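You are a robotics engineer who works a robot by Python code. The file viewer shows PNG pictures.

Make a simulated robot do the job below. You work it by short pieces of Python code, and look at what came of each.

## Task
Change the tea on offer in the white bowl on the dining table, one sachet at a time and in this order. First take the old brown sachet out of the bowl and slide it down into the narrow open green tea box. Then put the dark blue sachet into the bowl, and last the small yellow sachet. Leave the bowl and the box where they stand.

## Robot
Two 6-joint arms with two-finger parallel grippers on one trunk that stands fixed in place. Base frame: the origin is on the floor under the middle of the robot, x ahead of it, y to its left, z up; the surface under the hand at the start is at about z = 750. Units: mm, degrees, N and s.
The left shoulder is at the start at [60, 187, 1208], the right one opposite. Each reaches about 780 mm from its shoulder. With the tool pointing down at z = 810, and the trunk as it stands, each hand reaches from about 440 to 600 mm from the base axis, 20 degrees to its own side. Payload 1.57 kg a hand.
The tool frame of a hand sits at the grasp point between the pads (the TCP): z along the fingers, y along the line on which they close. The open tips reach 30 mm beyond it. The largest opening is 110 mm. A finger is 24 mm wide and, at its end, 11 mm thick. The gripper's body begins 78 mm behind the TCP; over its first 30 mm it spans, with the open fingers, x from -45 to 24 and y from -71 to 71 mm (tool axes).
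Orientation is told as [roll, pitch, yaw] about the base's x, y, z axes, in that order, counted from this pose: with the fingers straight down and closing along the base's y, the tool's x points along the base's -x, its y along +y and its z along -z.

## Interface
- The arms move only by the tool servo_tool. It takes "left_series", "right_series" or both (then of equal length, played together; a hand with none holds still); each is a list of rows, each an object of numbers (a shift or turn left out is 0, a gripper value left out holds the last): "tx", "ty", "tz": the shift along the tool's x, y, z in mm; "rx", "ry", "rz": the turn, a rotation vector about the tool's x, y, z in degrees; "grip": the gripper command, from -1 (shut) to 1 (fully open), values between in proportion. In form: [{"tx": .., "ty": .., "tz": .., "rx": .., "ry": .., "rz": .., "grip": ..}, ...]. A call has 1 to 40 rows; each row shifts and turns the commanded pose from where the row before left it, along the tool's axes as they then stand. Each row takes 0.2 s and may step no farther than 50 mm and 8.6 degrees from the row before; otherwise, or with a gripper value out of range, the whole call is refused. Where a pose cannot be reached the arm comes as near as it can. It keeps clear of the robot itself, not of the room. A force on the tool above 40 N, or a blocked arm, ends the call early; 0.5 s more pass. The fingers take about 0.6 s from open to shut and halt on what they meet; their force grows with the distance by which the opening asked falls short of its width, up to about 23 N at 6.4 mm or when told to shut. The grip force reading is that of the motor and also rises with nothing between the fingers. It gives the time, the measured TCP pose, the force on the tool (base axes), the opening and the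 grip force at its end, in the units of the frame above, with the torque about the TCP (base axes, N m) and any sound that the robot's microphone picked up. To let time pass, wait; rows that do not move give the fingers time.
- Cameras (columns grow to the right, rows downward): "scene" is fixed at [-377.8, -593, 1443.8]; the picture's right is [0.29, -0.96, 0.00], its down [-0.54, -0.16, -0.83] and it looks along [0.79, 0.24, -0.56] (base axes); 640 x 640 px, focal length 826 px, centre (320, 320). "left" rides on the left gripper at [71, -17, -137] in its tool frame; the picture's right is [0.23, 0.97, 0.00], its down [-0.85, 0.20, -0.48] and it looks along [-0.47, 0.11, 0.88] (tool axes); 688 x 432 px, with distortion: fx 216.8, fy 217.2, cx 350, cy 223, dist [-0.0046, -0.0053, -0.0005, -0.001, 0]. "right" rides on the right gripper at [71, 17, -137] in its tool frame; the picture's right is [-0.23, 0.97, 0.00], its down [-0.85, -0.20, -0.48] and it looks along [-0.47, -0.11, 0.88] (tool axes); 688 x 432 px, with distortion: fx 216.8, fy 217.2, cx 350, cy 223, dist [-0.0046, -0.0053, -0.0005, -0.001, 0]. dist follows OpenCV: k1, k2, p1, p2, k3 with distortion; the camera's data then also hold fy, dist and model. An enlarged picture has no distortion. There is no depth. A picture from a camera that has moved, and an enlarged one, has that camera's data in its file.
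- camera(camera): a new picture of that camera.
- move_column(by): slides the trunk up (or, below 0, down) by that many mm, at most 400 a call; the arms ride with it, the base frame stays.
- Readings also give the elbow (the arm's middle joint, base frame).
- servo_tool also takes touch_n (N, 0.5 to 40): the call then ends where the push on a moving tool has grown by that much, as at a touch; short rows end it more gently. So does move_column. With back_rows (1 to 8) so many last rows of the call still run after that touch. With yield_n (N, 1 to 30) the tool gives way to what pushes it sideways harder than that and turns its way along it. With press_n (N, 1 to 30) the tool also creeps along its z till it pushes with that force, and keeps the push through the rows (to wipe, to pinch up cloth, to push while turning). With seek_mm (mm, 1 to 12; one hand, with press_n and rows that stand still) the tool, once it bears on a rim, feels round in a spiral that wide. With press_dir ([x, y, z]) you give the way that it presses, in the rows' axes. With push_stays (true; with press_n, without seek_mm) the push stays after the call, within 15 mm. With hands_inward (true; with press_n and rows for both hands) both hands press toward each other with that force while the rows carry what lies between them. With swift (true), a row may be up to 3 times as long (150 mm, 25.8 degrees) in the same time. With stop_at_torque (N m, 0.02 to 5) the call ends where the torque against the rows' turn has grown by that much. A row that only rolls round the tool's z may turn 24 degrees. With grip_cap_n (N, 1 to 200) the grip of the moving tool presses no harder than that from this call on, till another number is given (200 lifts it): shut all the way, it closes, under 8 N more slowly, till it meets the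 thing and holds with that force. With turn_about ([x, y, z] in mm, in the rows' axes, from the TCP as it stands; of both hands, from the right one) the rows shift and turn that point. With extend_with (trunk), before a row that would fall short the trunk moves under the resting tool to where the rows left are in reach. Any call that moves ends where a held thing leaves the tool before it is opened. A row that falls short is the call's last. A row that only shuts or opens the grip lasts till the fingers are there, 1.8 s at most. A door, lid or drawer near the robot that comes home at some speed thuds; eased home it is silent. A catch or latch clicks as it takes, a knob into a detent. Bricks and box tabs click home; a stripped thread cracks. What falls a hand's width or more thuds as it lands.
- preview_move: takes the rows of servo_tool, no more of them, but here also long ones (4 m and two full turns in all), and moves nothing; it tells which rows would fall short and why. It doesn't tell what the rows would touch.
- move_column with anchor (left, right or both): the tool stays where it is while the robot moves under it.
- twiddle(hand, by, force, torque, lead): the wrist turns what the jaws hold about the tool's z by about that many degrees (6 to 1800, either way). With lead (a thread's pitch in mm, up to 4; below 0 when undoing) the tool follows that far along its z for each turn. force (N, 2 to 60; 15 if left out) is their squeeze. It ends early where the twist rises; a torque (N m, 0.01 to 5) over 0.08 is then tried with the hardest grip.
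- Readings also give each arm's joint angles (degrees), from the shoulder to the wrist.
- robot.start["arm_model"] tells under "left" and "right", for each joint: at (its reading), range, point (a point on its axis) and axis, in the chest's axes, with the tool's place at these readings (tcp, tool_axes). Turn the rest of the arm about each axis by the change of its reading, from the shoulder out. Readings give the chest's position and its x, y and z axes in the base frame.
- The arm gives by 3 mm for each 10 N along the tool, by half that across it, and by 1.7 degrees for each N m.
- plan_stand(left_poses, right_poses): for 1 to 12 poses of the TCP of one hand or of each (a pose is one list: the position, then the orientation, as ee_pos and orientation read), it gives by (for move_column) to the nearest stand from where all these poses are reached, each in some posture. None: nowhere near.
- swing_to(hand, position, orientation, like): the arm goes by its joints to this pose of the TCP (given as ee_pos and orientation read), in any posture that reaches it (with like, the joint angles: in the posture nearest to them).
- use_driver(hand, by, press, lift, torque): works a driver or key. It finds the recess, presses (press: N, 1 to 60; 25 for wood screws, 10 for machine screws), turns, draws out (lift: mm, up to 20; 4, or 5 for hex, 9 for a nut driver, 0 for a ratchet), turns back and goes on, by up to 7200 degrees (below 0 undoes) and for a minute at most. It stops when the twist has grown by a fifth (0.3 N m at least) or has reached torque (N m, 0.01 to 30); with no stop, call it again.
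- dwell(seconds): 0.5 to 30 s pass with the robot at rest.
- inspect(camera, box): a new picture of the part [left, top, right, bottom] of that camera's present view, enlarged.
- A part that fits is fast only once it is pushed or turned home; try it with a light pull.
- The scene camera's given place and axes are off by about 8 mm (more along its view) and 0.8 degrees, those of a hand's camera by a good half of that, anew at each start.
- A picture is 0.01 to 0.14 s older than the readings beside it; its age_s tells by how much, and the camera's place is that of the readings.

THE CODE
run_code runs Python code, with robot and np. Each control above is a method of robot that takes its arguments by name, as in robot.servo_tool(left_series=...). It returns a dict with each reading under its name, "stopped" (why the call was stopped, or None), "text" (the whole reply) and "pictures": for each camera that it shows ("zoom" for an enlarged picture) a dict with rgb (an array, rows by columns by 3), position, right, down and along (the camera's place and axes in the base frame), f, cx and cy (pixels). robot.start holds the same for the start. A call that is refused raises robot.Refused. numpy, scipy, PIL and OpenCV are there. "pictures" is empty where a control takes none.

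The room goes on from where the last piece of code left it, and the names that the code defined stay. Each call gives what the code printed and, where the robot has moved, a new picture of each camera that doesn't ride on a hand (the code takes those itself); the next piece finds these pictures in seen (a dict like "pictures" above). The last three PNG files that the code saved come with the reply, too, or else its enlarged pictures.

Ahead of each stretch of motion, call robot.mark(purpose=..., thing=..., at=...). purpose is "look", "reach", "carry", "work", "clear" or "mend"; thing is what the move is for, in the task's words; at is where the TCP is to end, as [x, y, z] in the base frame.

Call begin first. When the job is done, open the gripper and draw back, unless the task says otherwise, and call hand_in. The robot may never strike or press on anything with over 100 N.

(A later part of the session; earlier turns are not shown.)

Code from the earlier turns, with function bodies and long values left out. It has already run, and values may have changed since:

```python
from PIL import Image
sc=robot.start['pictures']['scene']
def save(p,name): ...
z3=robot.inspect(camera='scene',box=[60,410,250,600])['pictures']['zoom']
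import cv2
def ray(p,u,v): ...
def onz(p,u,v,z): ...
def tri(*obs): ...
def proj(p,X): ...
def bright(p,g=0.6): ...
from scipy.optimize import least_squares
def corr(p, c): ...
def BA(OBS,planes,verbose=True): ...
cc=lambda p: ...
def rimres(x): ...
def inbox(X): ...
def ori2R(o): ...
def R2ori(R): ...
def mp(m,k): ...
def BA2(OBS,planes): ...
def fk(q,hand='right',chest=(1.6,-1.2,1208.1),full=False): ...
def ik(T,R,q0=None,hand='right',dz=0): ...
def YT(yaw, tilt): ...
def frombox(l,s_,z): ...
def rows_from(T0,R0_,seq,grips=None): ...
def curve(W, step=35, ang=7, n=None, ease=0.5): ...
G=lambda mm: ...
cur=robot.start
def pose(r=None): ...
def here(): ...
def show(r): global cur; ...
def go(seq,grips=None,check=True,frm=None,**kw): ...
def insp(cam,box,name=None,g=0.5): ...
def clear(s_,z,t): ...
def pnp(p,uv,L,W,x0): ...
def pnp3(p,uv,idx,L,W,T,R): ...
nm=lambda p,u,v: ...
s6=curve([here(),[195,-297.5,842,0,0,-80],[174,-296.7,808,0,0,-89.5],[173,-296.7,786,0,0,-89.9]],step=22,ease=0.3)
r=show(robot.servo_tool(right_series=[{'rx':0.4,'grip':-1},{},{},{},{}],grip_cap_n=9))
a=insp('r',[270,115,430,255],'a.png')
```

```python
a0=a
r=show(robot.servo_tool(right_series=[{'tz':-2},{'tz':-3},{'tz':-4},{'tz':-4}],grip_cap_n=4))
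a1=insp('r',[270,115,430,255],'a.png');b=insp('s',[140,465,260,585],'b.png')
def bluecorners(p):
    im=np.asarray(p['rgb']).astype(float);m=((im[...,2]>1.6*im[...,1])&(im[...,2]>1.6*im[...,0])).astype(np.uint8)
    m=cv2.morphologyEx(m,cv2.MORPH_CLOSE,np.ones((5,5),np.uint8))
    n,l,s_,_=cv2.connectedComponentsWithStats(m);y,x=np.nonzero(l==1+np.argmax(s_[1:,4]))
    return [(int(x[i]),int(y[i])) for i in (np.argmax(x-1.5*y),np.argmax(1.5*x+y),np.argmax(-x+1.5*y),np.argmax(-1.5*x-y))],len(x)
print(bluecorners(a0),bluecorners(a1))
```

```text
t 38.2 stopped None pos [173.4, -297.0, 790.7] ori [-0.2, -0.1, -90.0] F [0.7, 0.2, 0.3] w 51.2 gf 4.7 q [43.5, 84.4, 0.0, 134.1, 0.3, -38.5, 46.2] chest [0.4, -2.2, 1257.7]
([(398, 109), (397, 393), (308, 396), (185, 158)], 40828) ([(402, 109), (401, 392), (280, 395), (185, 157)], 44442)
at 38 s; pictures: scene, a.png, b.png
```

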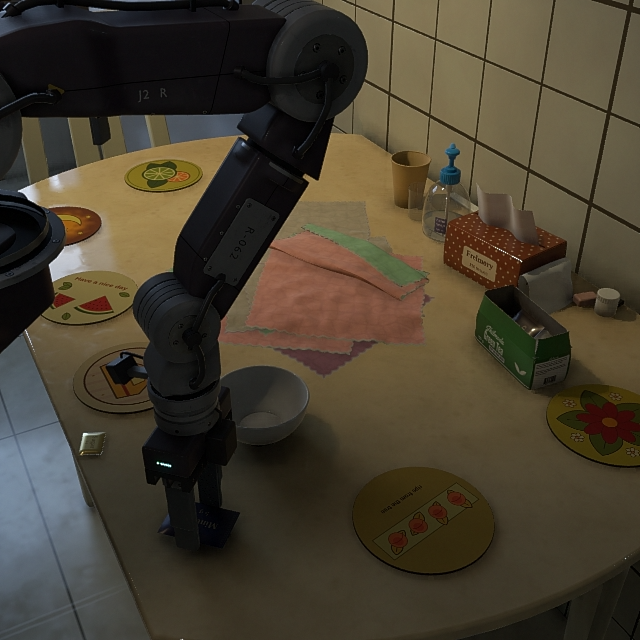

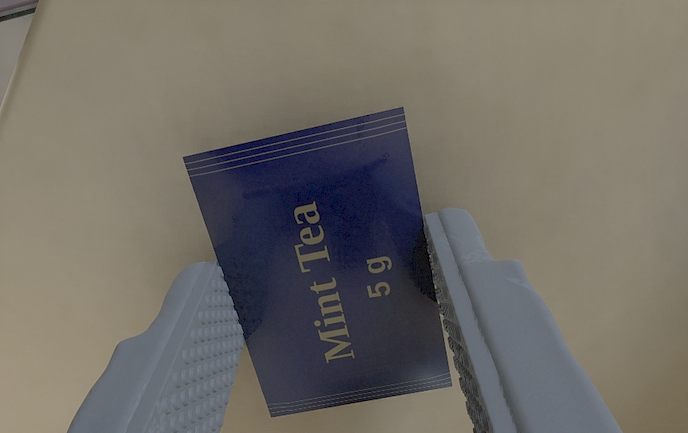

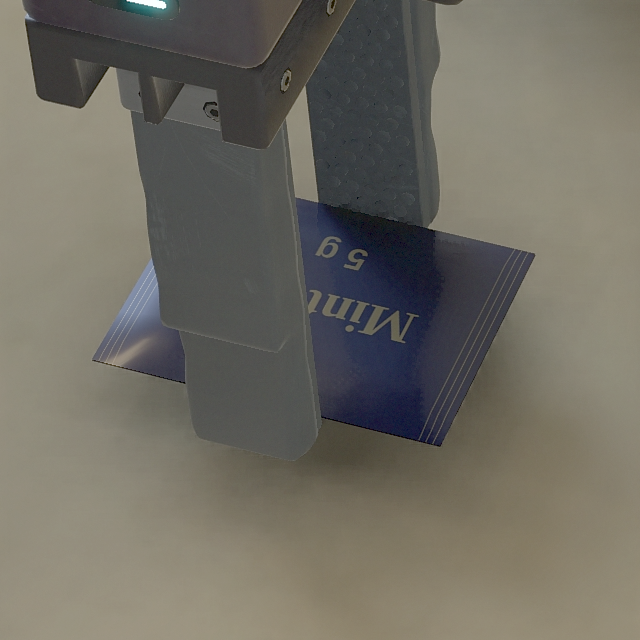

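```python
robot.mark(purpose='carry',thing='dark blue sachet',at=[349,-304,805])
s7=curve([here(),[182,-297.5,822,0,0,-88],[225,-300,850,0,0,-80],[285,-302.5,856,0,0,-70],[337,-304,851,0,0,-62],[349,-304.2,832,0,0,-60]],step=24,ease=0.35)
r=go(s7)
zr18=insp('r',[255,100,440,270],'a.png');z18=insp('s',[195,330,325,460],'b.png')
```

```text
t 40.9 stopped None pos [349.1, -303.3, 831.2] ori [-0.2, 0.2, -59.9] F [0.4, 0.8, -0.1] w 51.2 gf 4.8 q [21.8, 69.3, 0.0, 111.0, -1.8, -0.2, 39.9] chest [1.0, -1.9, 1257.7]
at 41 s; pictures: scene, a.png, b.png
```

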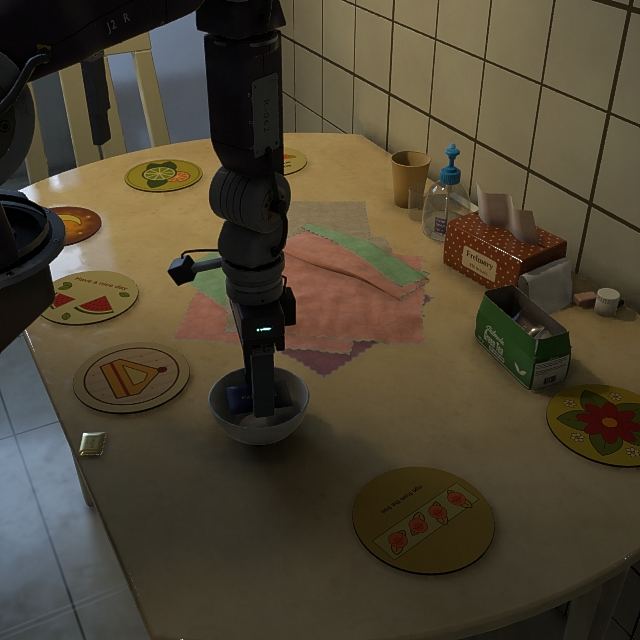

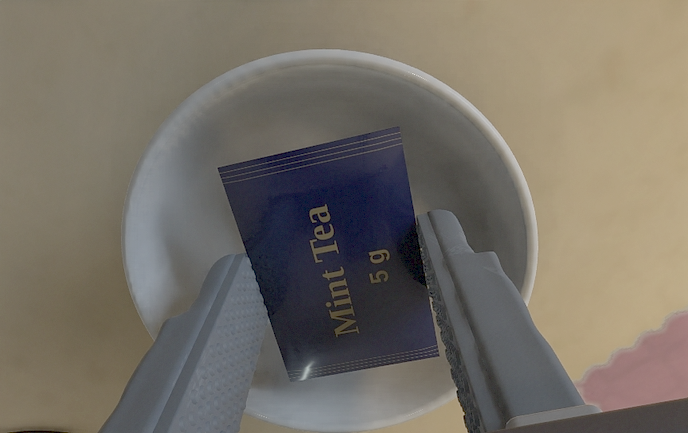

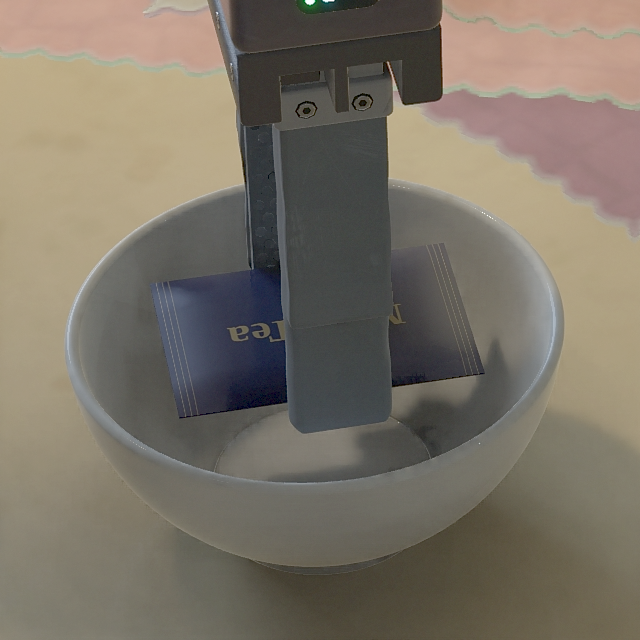

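```python
pts=[(122,240),(135,175),(190,97),(250,62),(330,49),(410,65),(480,112),(525,180),(538,250),(527,305),(450,400),(350,431),(250,414),(148,333)]
f=lambda x:[np.hypot(*(onz(cc(zr18),u,v,805.3)[:2]-x[:2]))-x[2] for u,v in pts]
s=least_squares(f,[349,-304,62]);print(s.x,np.abs(s.fun).max())
sp,e=pnp(cc(zr18),[(399,126),(439,356),(290,381),(218,168)],75.8,52,[349,-304,805,0,0,-60]);print(sp,e)
d=np.clip(s.x[:2]-sp[:2],-3,3);T,R=pose();tg=T[:2]+d;print(d,tg)
r=go(curve([here(),[*tg,818,0,0,-60],[*tg,806,0,0,-60]],n=5,ease=0.4),touch_n=2.5)
print(r['right_moment'])
a=insp('r',[255,100,440,270],'a.png');b=insp('s',[195,330,325,460],'b.png')
```

```text
[ 349.3 -305.1   63.3] 0.8173840565116066
[ 351.1 -303.   805.1    1.2    0.   -60.3] 0.492969852481707
[-1.8 -2.2] [ 347.3 -305.5]
t 42.4 stopped None pos [348.0, -308.3, 805.5] ori [0.2, -0.2, -59.9] F [-0.1, 1.5, 1.0] w 51.2 gf 5.4 q [22.4, 74.3, 0.0, 107.5, 0.1, -2.1, 37.3] chest [1.0, -1.8, 1257.8]
[0.01, 0.0, -0.02]
at 42 s; pictures: scene, a.png, b.png
```

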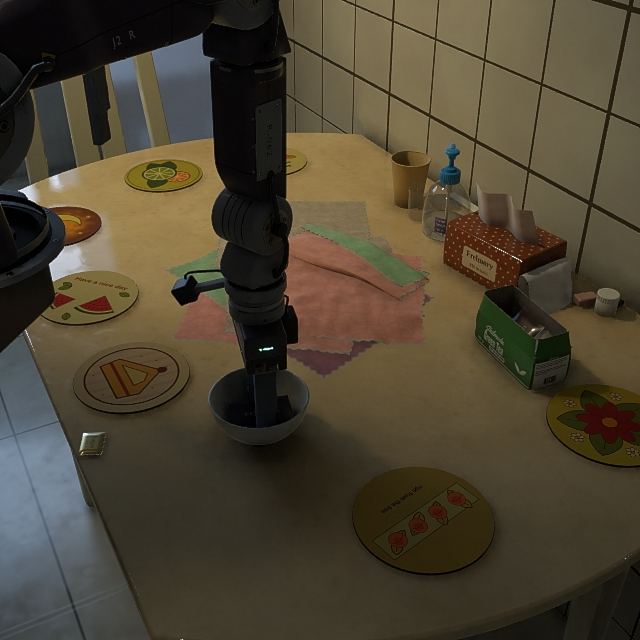

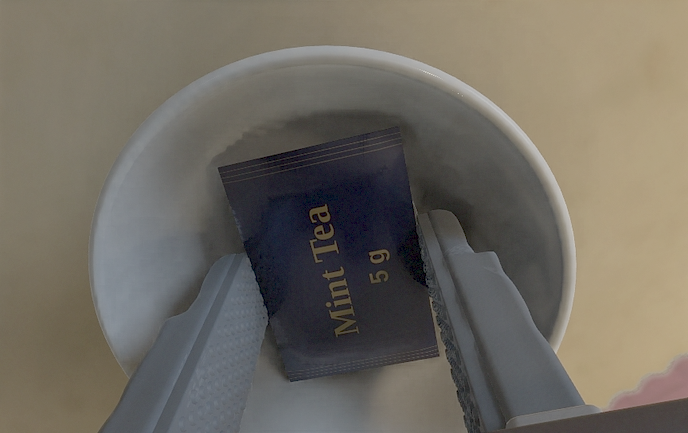

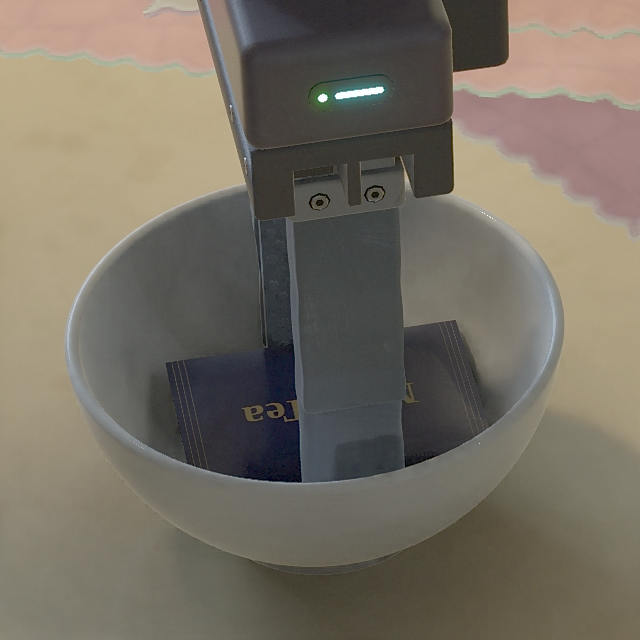

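```python
s8=curve([here(),[348,-307,842,0,0,-59],[330,-262,868,0,0,-35],[290,-170,852,0,0,2],[268,-116,815,0,0,20],[266,-112,795,0,0,21]],step=32,ease=0.4)
print(robot.preview_move(right_series=rows_from(*pose(),s8+[(np.array([266,-112,780.]),YT(21,0))]))['text'],len(s8))
def poseL(): return np.array(cur['left_ee_pos'],float),ori2R(cur['left_orientation'])
def hereL(): return np.r_[cur['left_ee_pos'],cur['left_orientation']]
print(hereL())
q,e=ik(np.array([266,-112,780.]),YT(21,0),dz=50);print(fk(q,'right',(1.6,-1.2,1258),True)[2])
print(fk(cur['left_joint angles'],'left',(1.6,-1.2,1258),True)[2])
for T,y,t in (([266,-112,780],21,0),([266,-112,860],21,0),([266,-112,780],-69,0),([342,-292,820],-59.5,20),([340,-290,820],-59.5,25),([342,-292,870],-59.5,20),([342,-292,820],-59.5,17)):
    print(T,y,t,*ik(np.array(T,float),YT(y,t),hand='left',dz=50))
```

```text
right hand would fall short: row 13, 14, 15 (row 13: the arm would meet the other arm; short by 16.0 mm and 4.0 degrees; the last pose is in reach with the trunk moved by 100.0 mm; with extend_with the robot looks for a place from which the rows are in reach) 15
[ 405.3  -42.  1121.8    0.1    0.1    0. ]
[[  60.3 -187.  1158.3]
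 [  60.4 -187.  1258.3]
 [ 140.1 -157.9 1270.8]
 [ 330.5  -88.5 1266.9]
 [ 329.4  -89.  1179.8]
 [ 265.9 -112.  1022.9]
 [ 266.  -112.1  952.9]]
[[  60.3  187.7 1158.4]
 [  60.3  187.7 1258.4]
 [  99.7  161.5 1329.8]
 [ 214.8   85.  1478.2]
 [ 286.    37.8 1461. ]
 [ 404.1  -40.6 1365.6]
 [ 404.3  -40.7 1295.6]]
[266, -112, 780] 21 0 [-55.5  82.    0.   88.1  -0.    9.9  76.6] 0.0
[266, -112, 860] 21 0 [-55.5  66.7   0.  100.6  -0.   12.7  76.6] 0.0
[266, -112, 780] -69 0 [-55.5  82.    0.   88.1  -0.    9.9 -13.4] 0.0
[342, -292, 820] -59.5 20 [-59.6  91.4   0.   48.1  -0.1  20.4   0.2] 0.0
[340, -290, 820] -59.5 25 [-59.7  88.3   0.   58.8  -0.6   7.9   0.8] 0.0
[342, -292, 870] -59.5 20 [-59.6  80.9   0.   59.6  -0.1  19.6   0.2] 0.0
[342, -292, 820] -59.5 17 [-59.6  94.1   0.   40.4  -0.1  28.5   0.1] 0.0
at 42 s; pictures: scene
```

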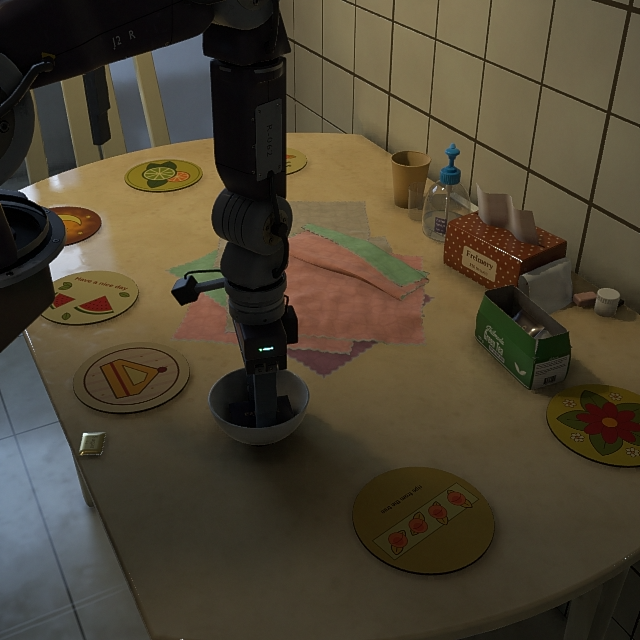

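```python
s8=curve([here(),[348,-307,842,0,0,-59],[330,-262,868,0,0,-35],[290,-170,852,0,0,2],[268,-116,815,0,0,20],[266,-112,795,0,0,21]],step=32,ease=0.4)
n=len(s8);w=np.r_[0,0,np.sin(np.linspace(0.3,np.pi-0.3,8)),np.zeros(n-10)];w=w/w.sum()
Lrows=[{'ty':float(130*x)} for x in w]
Rrows=rows_from(*pose(),s8,[None]*4+[G(42)]+[None]*(n-5))
t=robot.preview_move(right_series=Rrows+[{'tz':15}],left_series=Lrows+[{}])['text'];print(t)
if 'fall short' not in t:
    robot.mark(purpose='clear',thing='dark blue sachet',at=[348,-307,842])
    r=show(robot.servo_tool(right_series=[{'grip':G(57)}]))
    a=insp('r',[255,100,440,270],'c.png')
    if r['right_gripper_width']>54.5 and r['right_grip_force']<2:
        robot.mark(purpose='reach',thing='small yellow sachet',at=[266,-112,780])
        r=show(robot.servo_tool(right_series=Rrows,left_series=Lrows))
        zr19=insp('r',[295,150,405,230],'a.png');z19=insp('s',[40,385,150,495],'b.png')
```

```text
every row is in reach
t 43.2 stopped None pos [349.6, -307.5, 804.9] ori [0.2, -0.1, -59.9] F [0.0, 0.7, 1.0] w 57.3 gf 0.1 q [22.4, 74.5, 0.0, 107.3, -0.3, -2.1, 37.7] chest [1.1, -2.0, 1257.7]
t 47.1 stopped None pos [262.4, -110.1, 798.4] ori [0.2, 0.3, 21.0] F [0.9, -0.3, 0.3] w 41.5 gf 0.0 q [-20.8, 77.7, 0.0, 125.5, -0.5, -23.0, 0.3] chest [1.8, 1.0, 1257.9]
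at 47 s; pictures: scene, c.png, a.png, b.png
```

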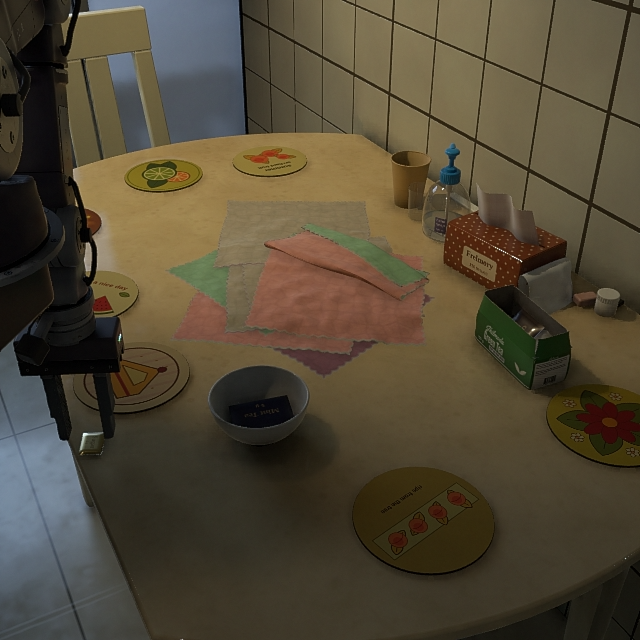

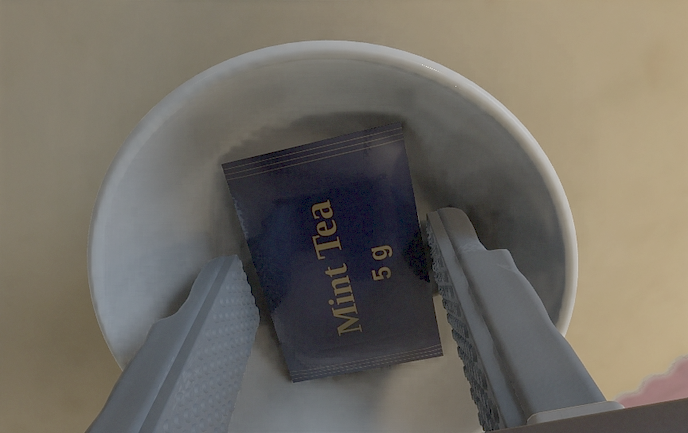

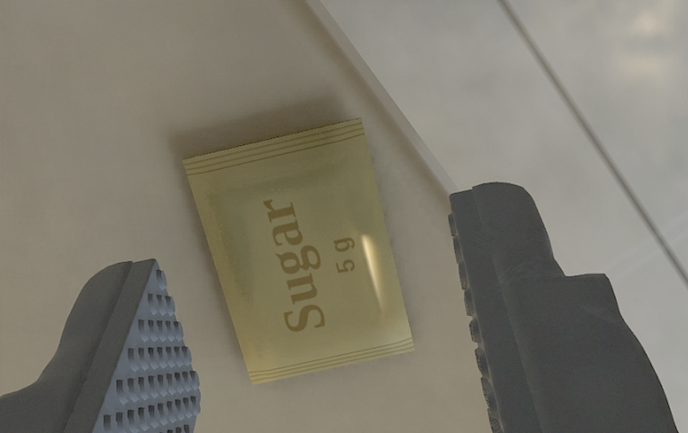

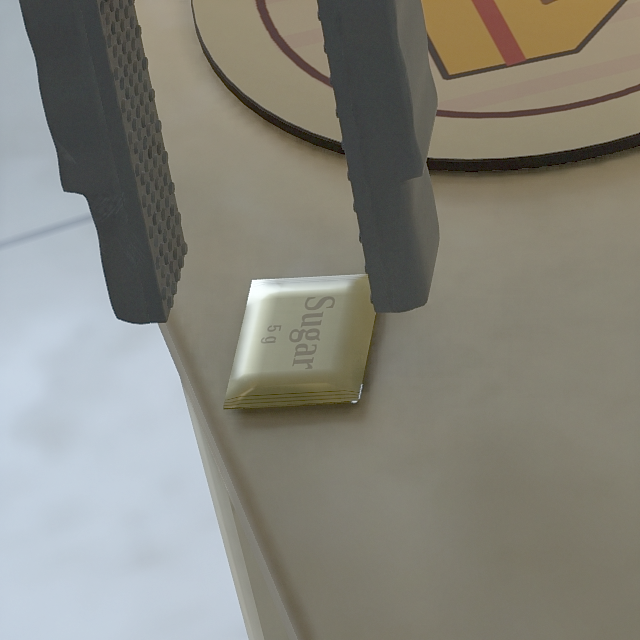

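```python
T,R=pose();Q=[]
for ua,ub in zip([(78,77),(156,74),(141,151),(63,152)],[(415,350),(251,385),(182,159),(361,118)]):
    X,e=tri((cc(z3),)+ua,(cc(zr19),)+ub);Q.append(X);print(X,R.T@(X-T),e)
print(np.mean(Q,0))
print(pnp3(cc(zr19),[(361,118),(415,350),(251,385),(182,159)],[0,1,2,3],40,28,T,R))
print(pnp(cc(zr19),[(361,118),(415,350),(251,385),(182,159)],40,28,[266,-112,752,0,0,21]))
for uv in [(305,0),(445,190),(322,0),(455,185)]:
    X=onz(cc(zr19),*uv,750);print(X,R.T@(X-T))
```

```text
[278.1 -92.4 753.5] [-21.3  10.7  44.8] [0.1 0.1]
[ 289.2 -118.6  752.2] [-22.2 -17.7  46. ] [0. 0.]
[ 251.9 -132.9  750.8] [ 17.7 -17.7  47.7] [0.3 0.3]
[ 241.8 -106.8  752.1] [17.9 10.3 46.4] [0. 0.]
[ 265.2 -112.7  752.1]
(array([-1.9, -3.6, 45.7,  0.6, -0. , -0. ]), np.float64(0.4727047786464027))
(array([ 265.2, -112.7,  752.7,   -0.4,    0.3,   21. ]), np.float64(0.472703347558479))
[ 226.3 -117.2  750. ] [36.   6.1 48.6]
[251.7 -92.  750. ] [ 3.2 20.5 48.5]
[ 226.  -114.8  750. ] [35.4  8.5 48.6]
[250.7 -90.6 750. ] [ 3.7 22.2 48.5]
at 47 s; pictures: none, as the robot has not moved
```

```python
for y in (22.5,-22.5): print(y,proj(cc(z19),T+R@[10,y,29.5]),proj(cc(zr19),T+R@[10,y,29.5]))
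print('fingers scene',[R.T@(onz(cc(z19),u,v,T[2]-29.5)-T) for u,v in [(166,322),(372,311)]])
print('sugar scene',[R.T@(onz(cc(z19),u,v,752.5)-T) for u,v in [(250,279),(359,404),(222,409)]])
print('fingers hand',[R.T@(onz(cc(zr19),u,v,T[2]-29.5)-T) for u,v in [(449,194),(155,259)]])
```

```text
22.5 [159.1 325.3] [459.5 186.3]
-22.5 [377.4 314.8] [151.5 254.1]
fingers scene [array([ 9. , 21.3, 29.6]), array([  8.8, -21.2,  29.5])]
sugar scene [array([-22.2,  11.3,  45.8]), array([ 19.2, -17.7,  45.9]), array([18.5, 10.8, 46. ])]
fingers hand [array([ 9.2, 20.9, 29.6]), array([  9.2, -22.2,  29.5])]
at 47 s; pictures: none, as the robot has not moved
```

```python
s9=curve([here(),[265.3,-112.3,790,0,0,21],[265.7,-112.4,783,0,0,21]],n=3)
r=go(s9,[G(38),None,None])
r=show(robot.servo_tool(right_series=[{},{},{},{}],press_n=4))
def contact(r):
    T,R=pose(r);F=R.T@np.array(r['right_ft_force']);M=R.T@np.array(r['right_moment'])*1000
    return 'contact x,y',round((30*F[0]-M[1])/F[2],1),round((M[0]+30*F[1])/F[2],1),F,M
print(contact(r))
a=insp('r',[295,150,405,230],'a.png');b=insp('s',[40,385,150,495],'b.png')
```

```text
t 48.1 stopped None pos [268.7, -111.8, 783.7] ori [-0.2, -0.1, 20.9] F [-0.5, 0.1, -0.3] w 37.4 gf 0.1 q [-20.4, 80.6, 0.0, 122.2, 0.7, -22.9, -1.2] chest [1.7, 1.2, 1257.9]
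t 49.2 stopped None pos [268.5, -111.6, 781.4] ori [-0.2, -0.2, 20.9] F [0.3, 0.8, 3.5] w 37.3 gf 0.1 q [-20.2, 81.3, 0.0, 121.6, 0.4, -23.0, -1.2] chest [1.6, 1.2, 1258.1]
('contact x,y', np.float64(15.1), np.float64(32.1), array([-0.6,  0.6, -3.5]), array([-131.3,   35.5,   -9.7]))
at 49 s; pictures: scene, a.png, b.png
```

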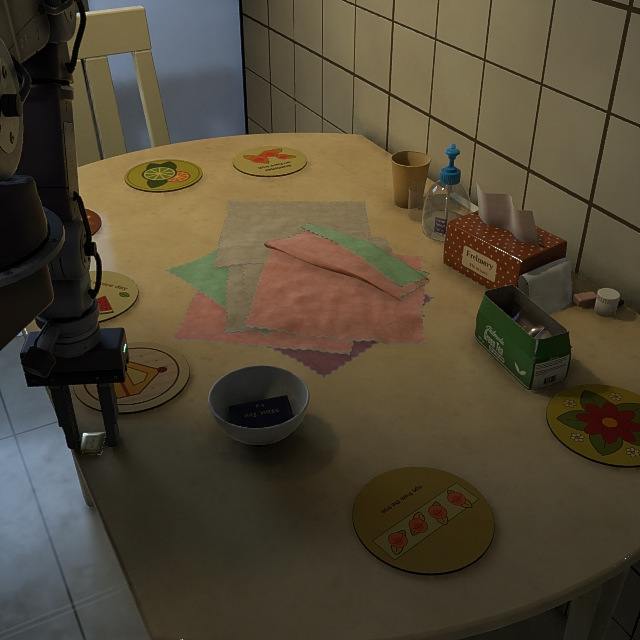

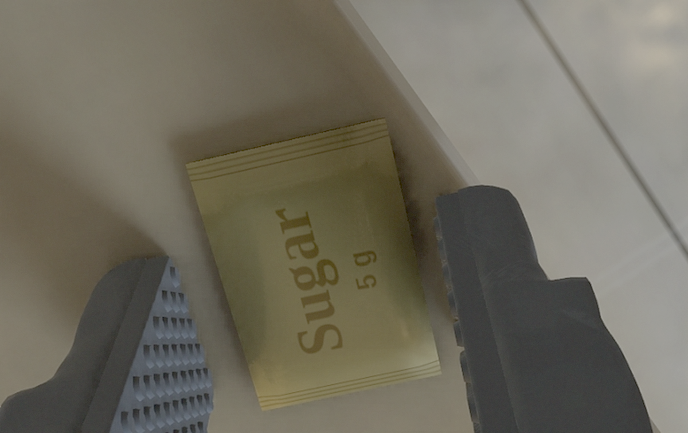

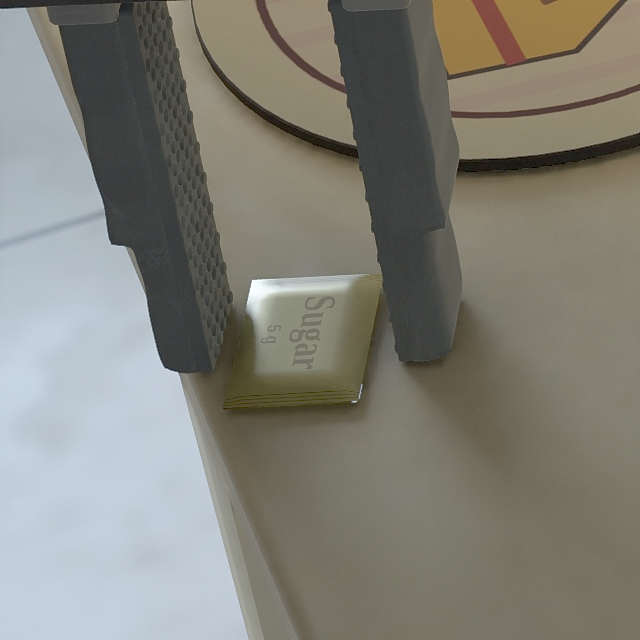

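```python
r=show(robot.servo_tool(right_series=[{'rx':-0.2,'ry':0.15,'tz':0.5,'grip':-1},{},{},{},{}],grip_cap_n=6))
print(contact(r))
a=insp('r',[295,150,405,230],'a.png');b=insp('s',[40,385,150,495],'b.png')
```

```text
t 50.2 stopped None pos [268.6, -111.9, 781.3] ori [-0.1, 0.0, 21.0] F [0.9, -2.4, 5.1] w 27.4 gf 4.1 q [-20.0, 81.2, 0.0, 121.6, 0.1, -22.9, -1.0] chest [1.7, 0.7, 1258.0]
('contact x,y', np.float64(2.4), np.float64(14.0), array([ 0. , -2.6, -5.1]), array([  5.8,  12.9, -10. ]))
at 50 s; pictures: scene, a.png, b.png
```

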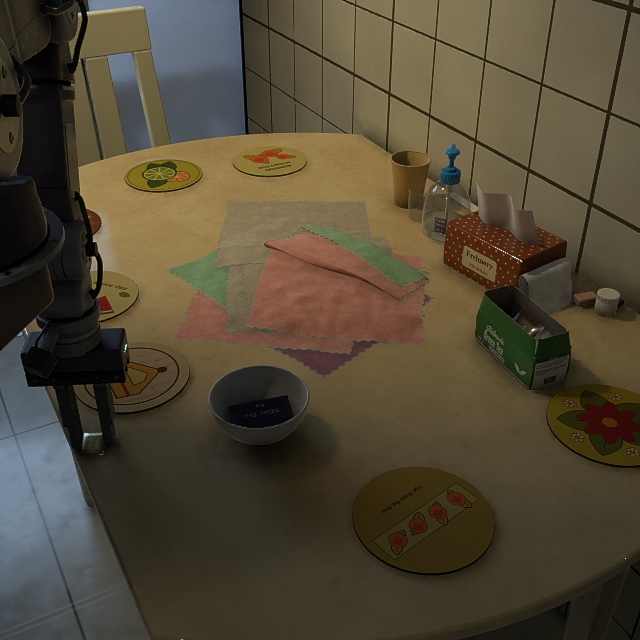

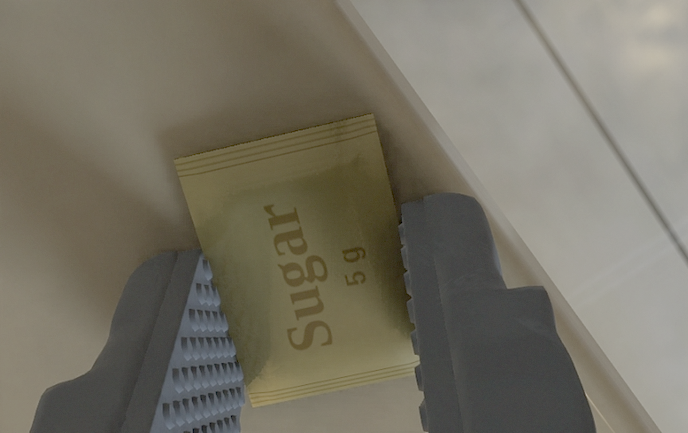

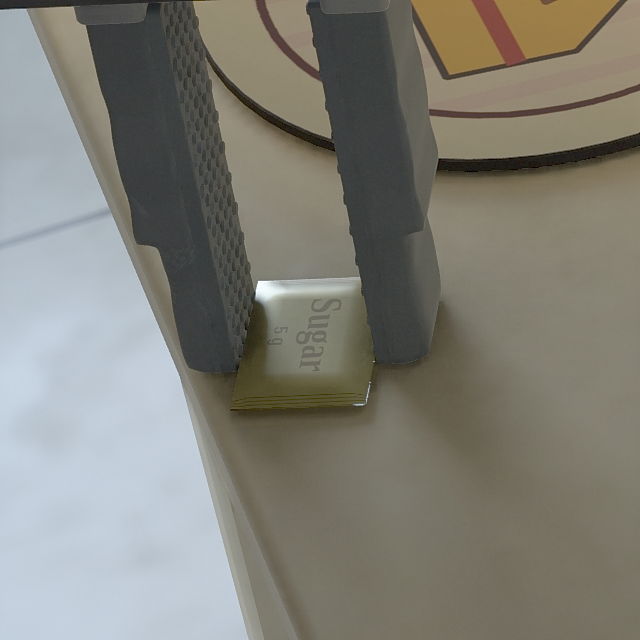

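```python
robot.mark(purpose='carry',thing='small yellow sachet',at=[349,-305,813])
r=show(robot.servo_tool(right_series=[{'tz':-2},{'tz':-3},{'tz':-4,'ty':-3},{'tz':-4,'ty':-6}],grip_cap_n=4))
a=insp('r',[295,150,405,230],'a.png');b=insp('s',[40,385,150,495],'b.png')
```

```text
t 51.5 stopped None pos [271.0, -121.5, 792.9] ori [0.0, 0.0, 21.0] F [0.0, 0.4, -0.4] w 27.4 gf 3.8 q [-17.5, 78.8, 0.0, 124.0, -0.1, -22.8, -3.4] chest [1.8, 0.9, 1257.9]
at 52 s; pictures: scene, a.png, b.png
```

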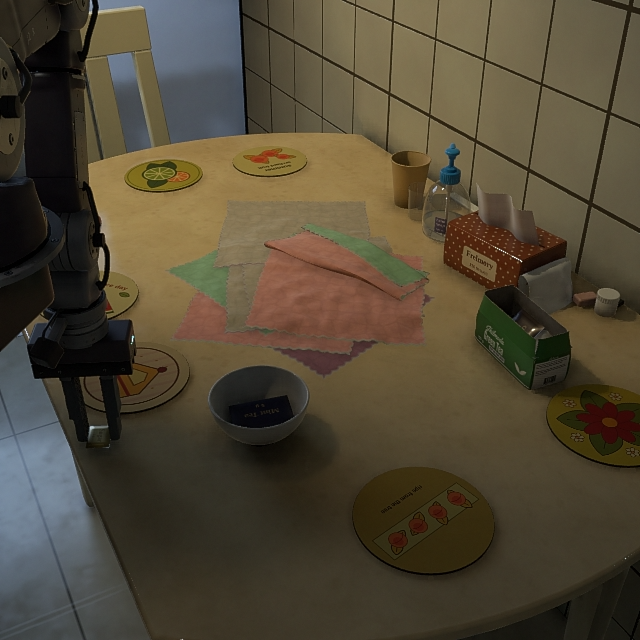

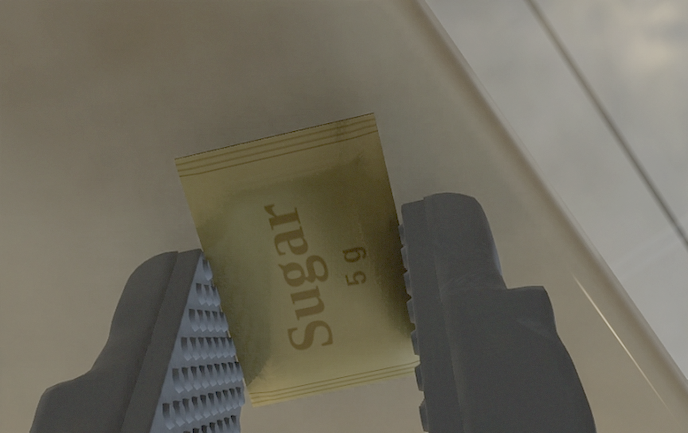

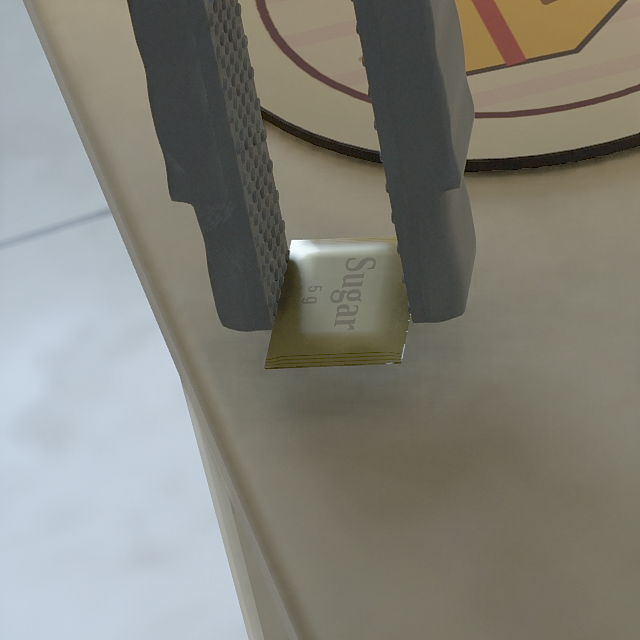

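```python
robot.mark(purpose='carry',thing='small yellow sachet',at=[351,-306,813])
s10=curve([here(),[282,-146,822,0,0,15],[306,-200,849,0,0,2],[330,-256,856,0,0,-10],[347,-297,849,0,0,-19],[351,-306,828,0,0,-21]],step=24,ease=0.35)
r=go(s10)
if r['stopped'] is None and r['right_gripper_width']>25:
    r=show(robot.servo_tool(right_series=[{'tz':float(x*(r['right_ee_pos'][2]-813.5))} for x in (0.4,0.35,0.25)],touch_n=2.5))
a=insp('r',[255,100,440,270],'a.png');b=insp('s',[195,330,325,460],'b.png')
```

```text
t 54.5 stopped None pos [350.1, -307.1, 826.4] ori [0.0, 0.2, -20.7] F [0.1, -0.1, 0.5] w 27.4 gf 4.0 q [22.2, 70.5, 0.0, 109.8, -3.0, -0.3, 1.4] chest [1.6, -0.7, 1257.6]
t 55.5 stopped None pos [351.6, -305.6, 813.3] ori [0.0, 0.2, -21.1] F [0.2, 0.0, -1.2] w 27.4 gf 3.5 q [22.1, 73.2, 0.0, 107.5, -2.8, -0.6, 1.9] chest [1.7, -0.7, 1257.6]
at 56 s; pictures: scene, a.png, b.png
```

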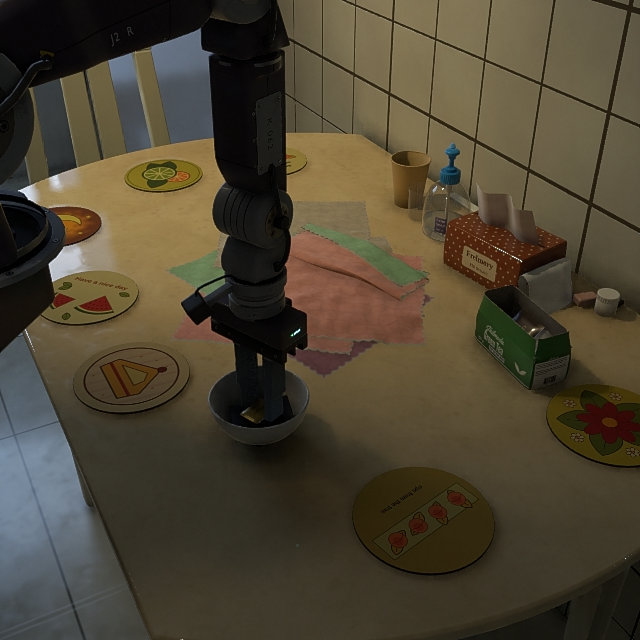

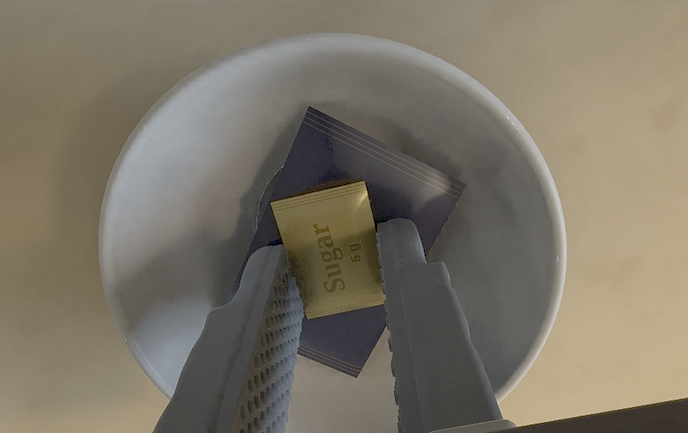

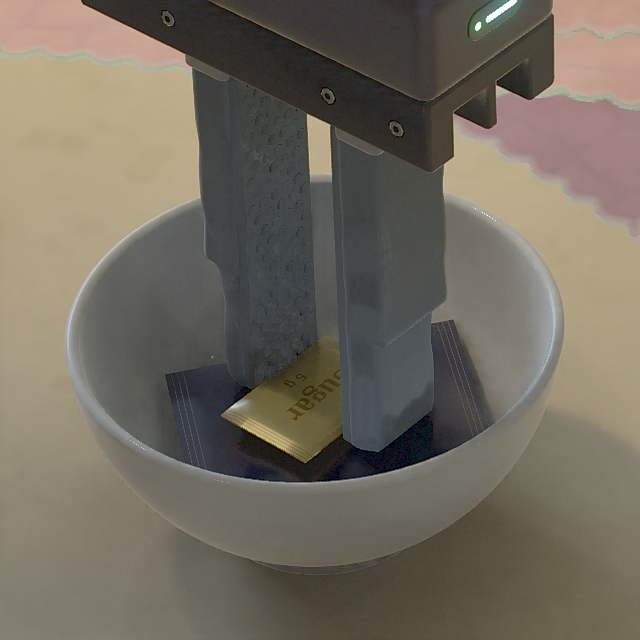

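```python
robot.mark(purpose='clear',thing='small yellow sachet',at=[355,-340,965])
s11=curve([here(),[351.6,-306,865,0,0,-21],[355,-340,965,0,0,-21]],step=32,ease=0.4)
rows=[{'grip':G(42)},{}]+rows_from(*pose(),s11,[None,None,None,1.0]+[None]*(len(s11)-4))
print([np.round(T) for T,R in s11]);t=robot.preview_move(right_series=rows)['text'];print(t)
if 'fall short' not in t: r=show(robot.servo_tool(right_series=rows))
a=insp('s',[195,340,325,470],'a.png');b=insp('s',[460,270,590,400],'b.png')
S=robot.camera(camera='scene')['pictures']['scene']
Image.fromarray(np.clip(np.abs(S['rgb'].astype(int)-sc['rgb'].astype(int))*4,0,255).astype(np.uint8)).save('c.png')
```

```text
[array([ 352., -306.,  825.]), array([ 352., -306.,  847.]), array([ 352., -307.,  877.]), array([ 352., -313.,  907.]), array([ 353., -324.,  935.]), array([ 354., -334.,  954.]), array([ 355., -340.,  965.])]
every row is in reach
t 58.1 stopped None pos [355.7, -339.8, 965.0] ori [0.1, -0.1, -20.7] F [0.4, -0.1, 0.3] w 110.0 gf 0.0 q [27.4, 44.3, 0.0, 118.3, 0.2, 17.2, -6.7] chest [1.4, -0.8, 1257.6]
at 58 s; pictures: scene, a.png, b.png, c.png
```

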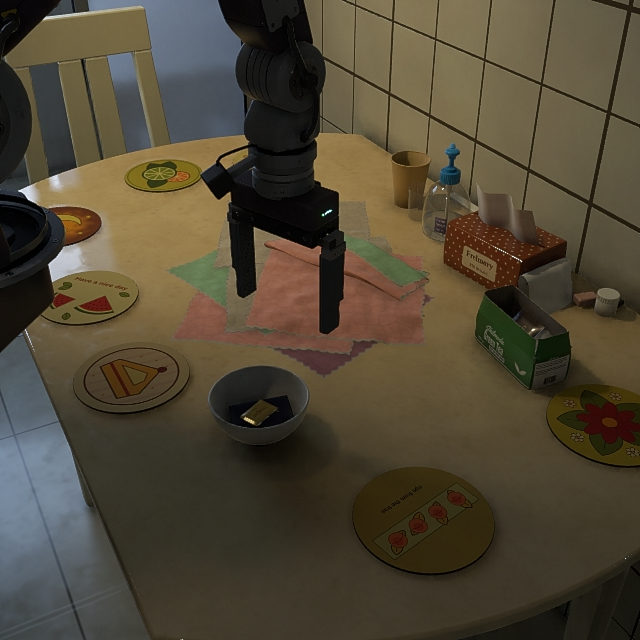

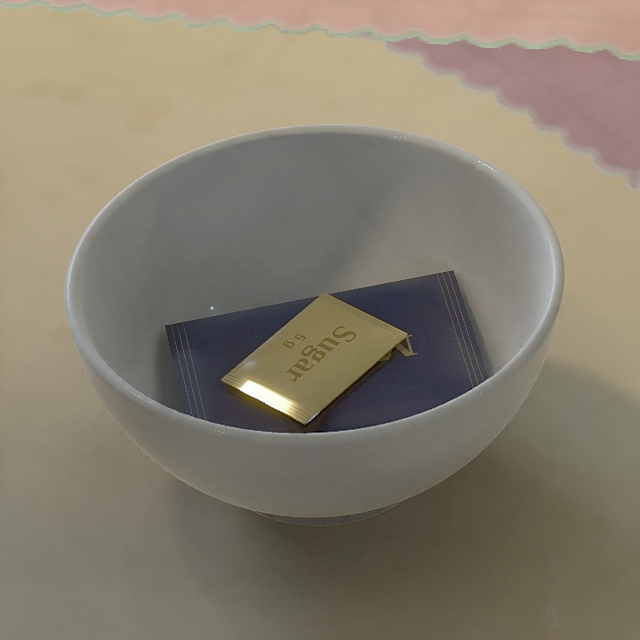

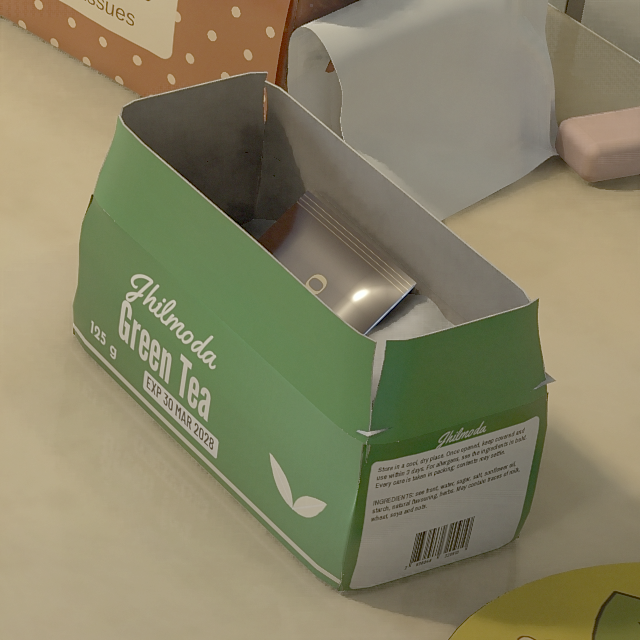

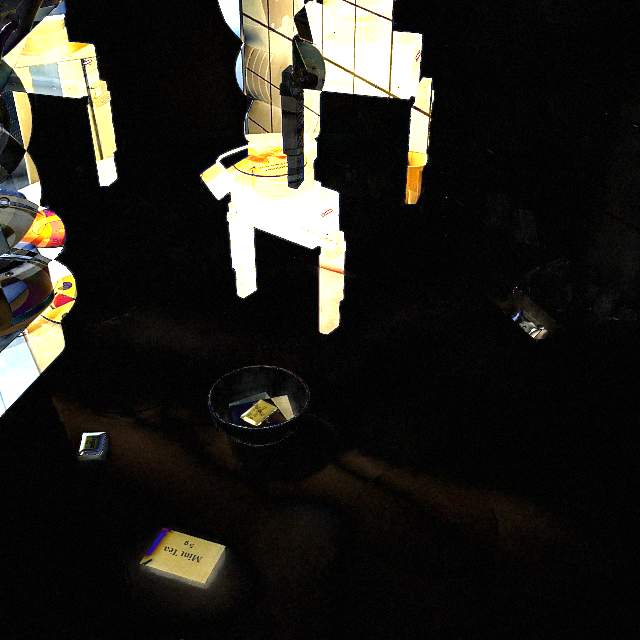

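Request:
hand_in()

```text
Handed in.
```

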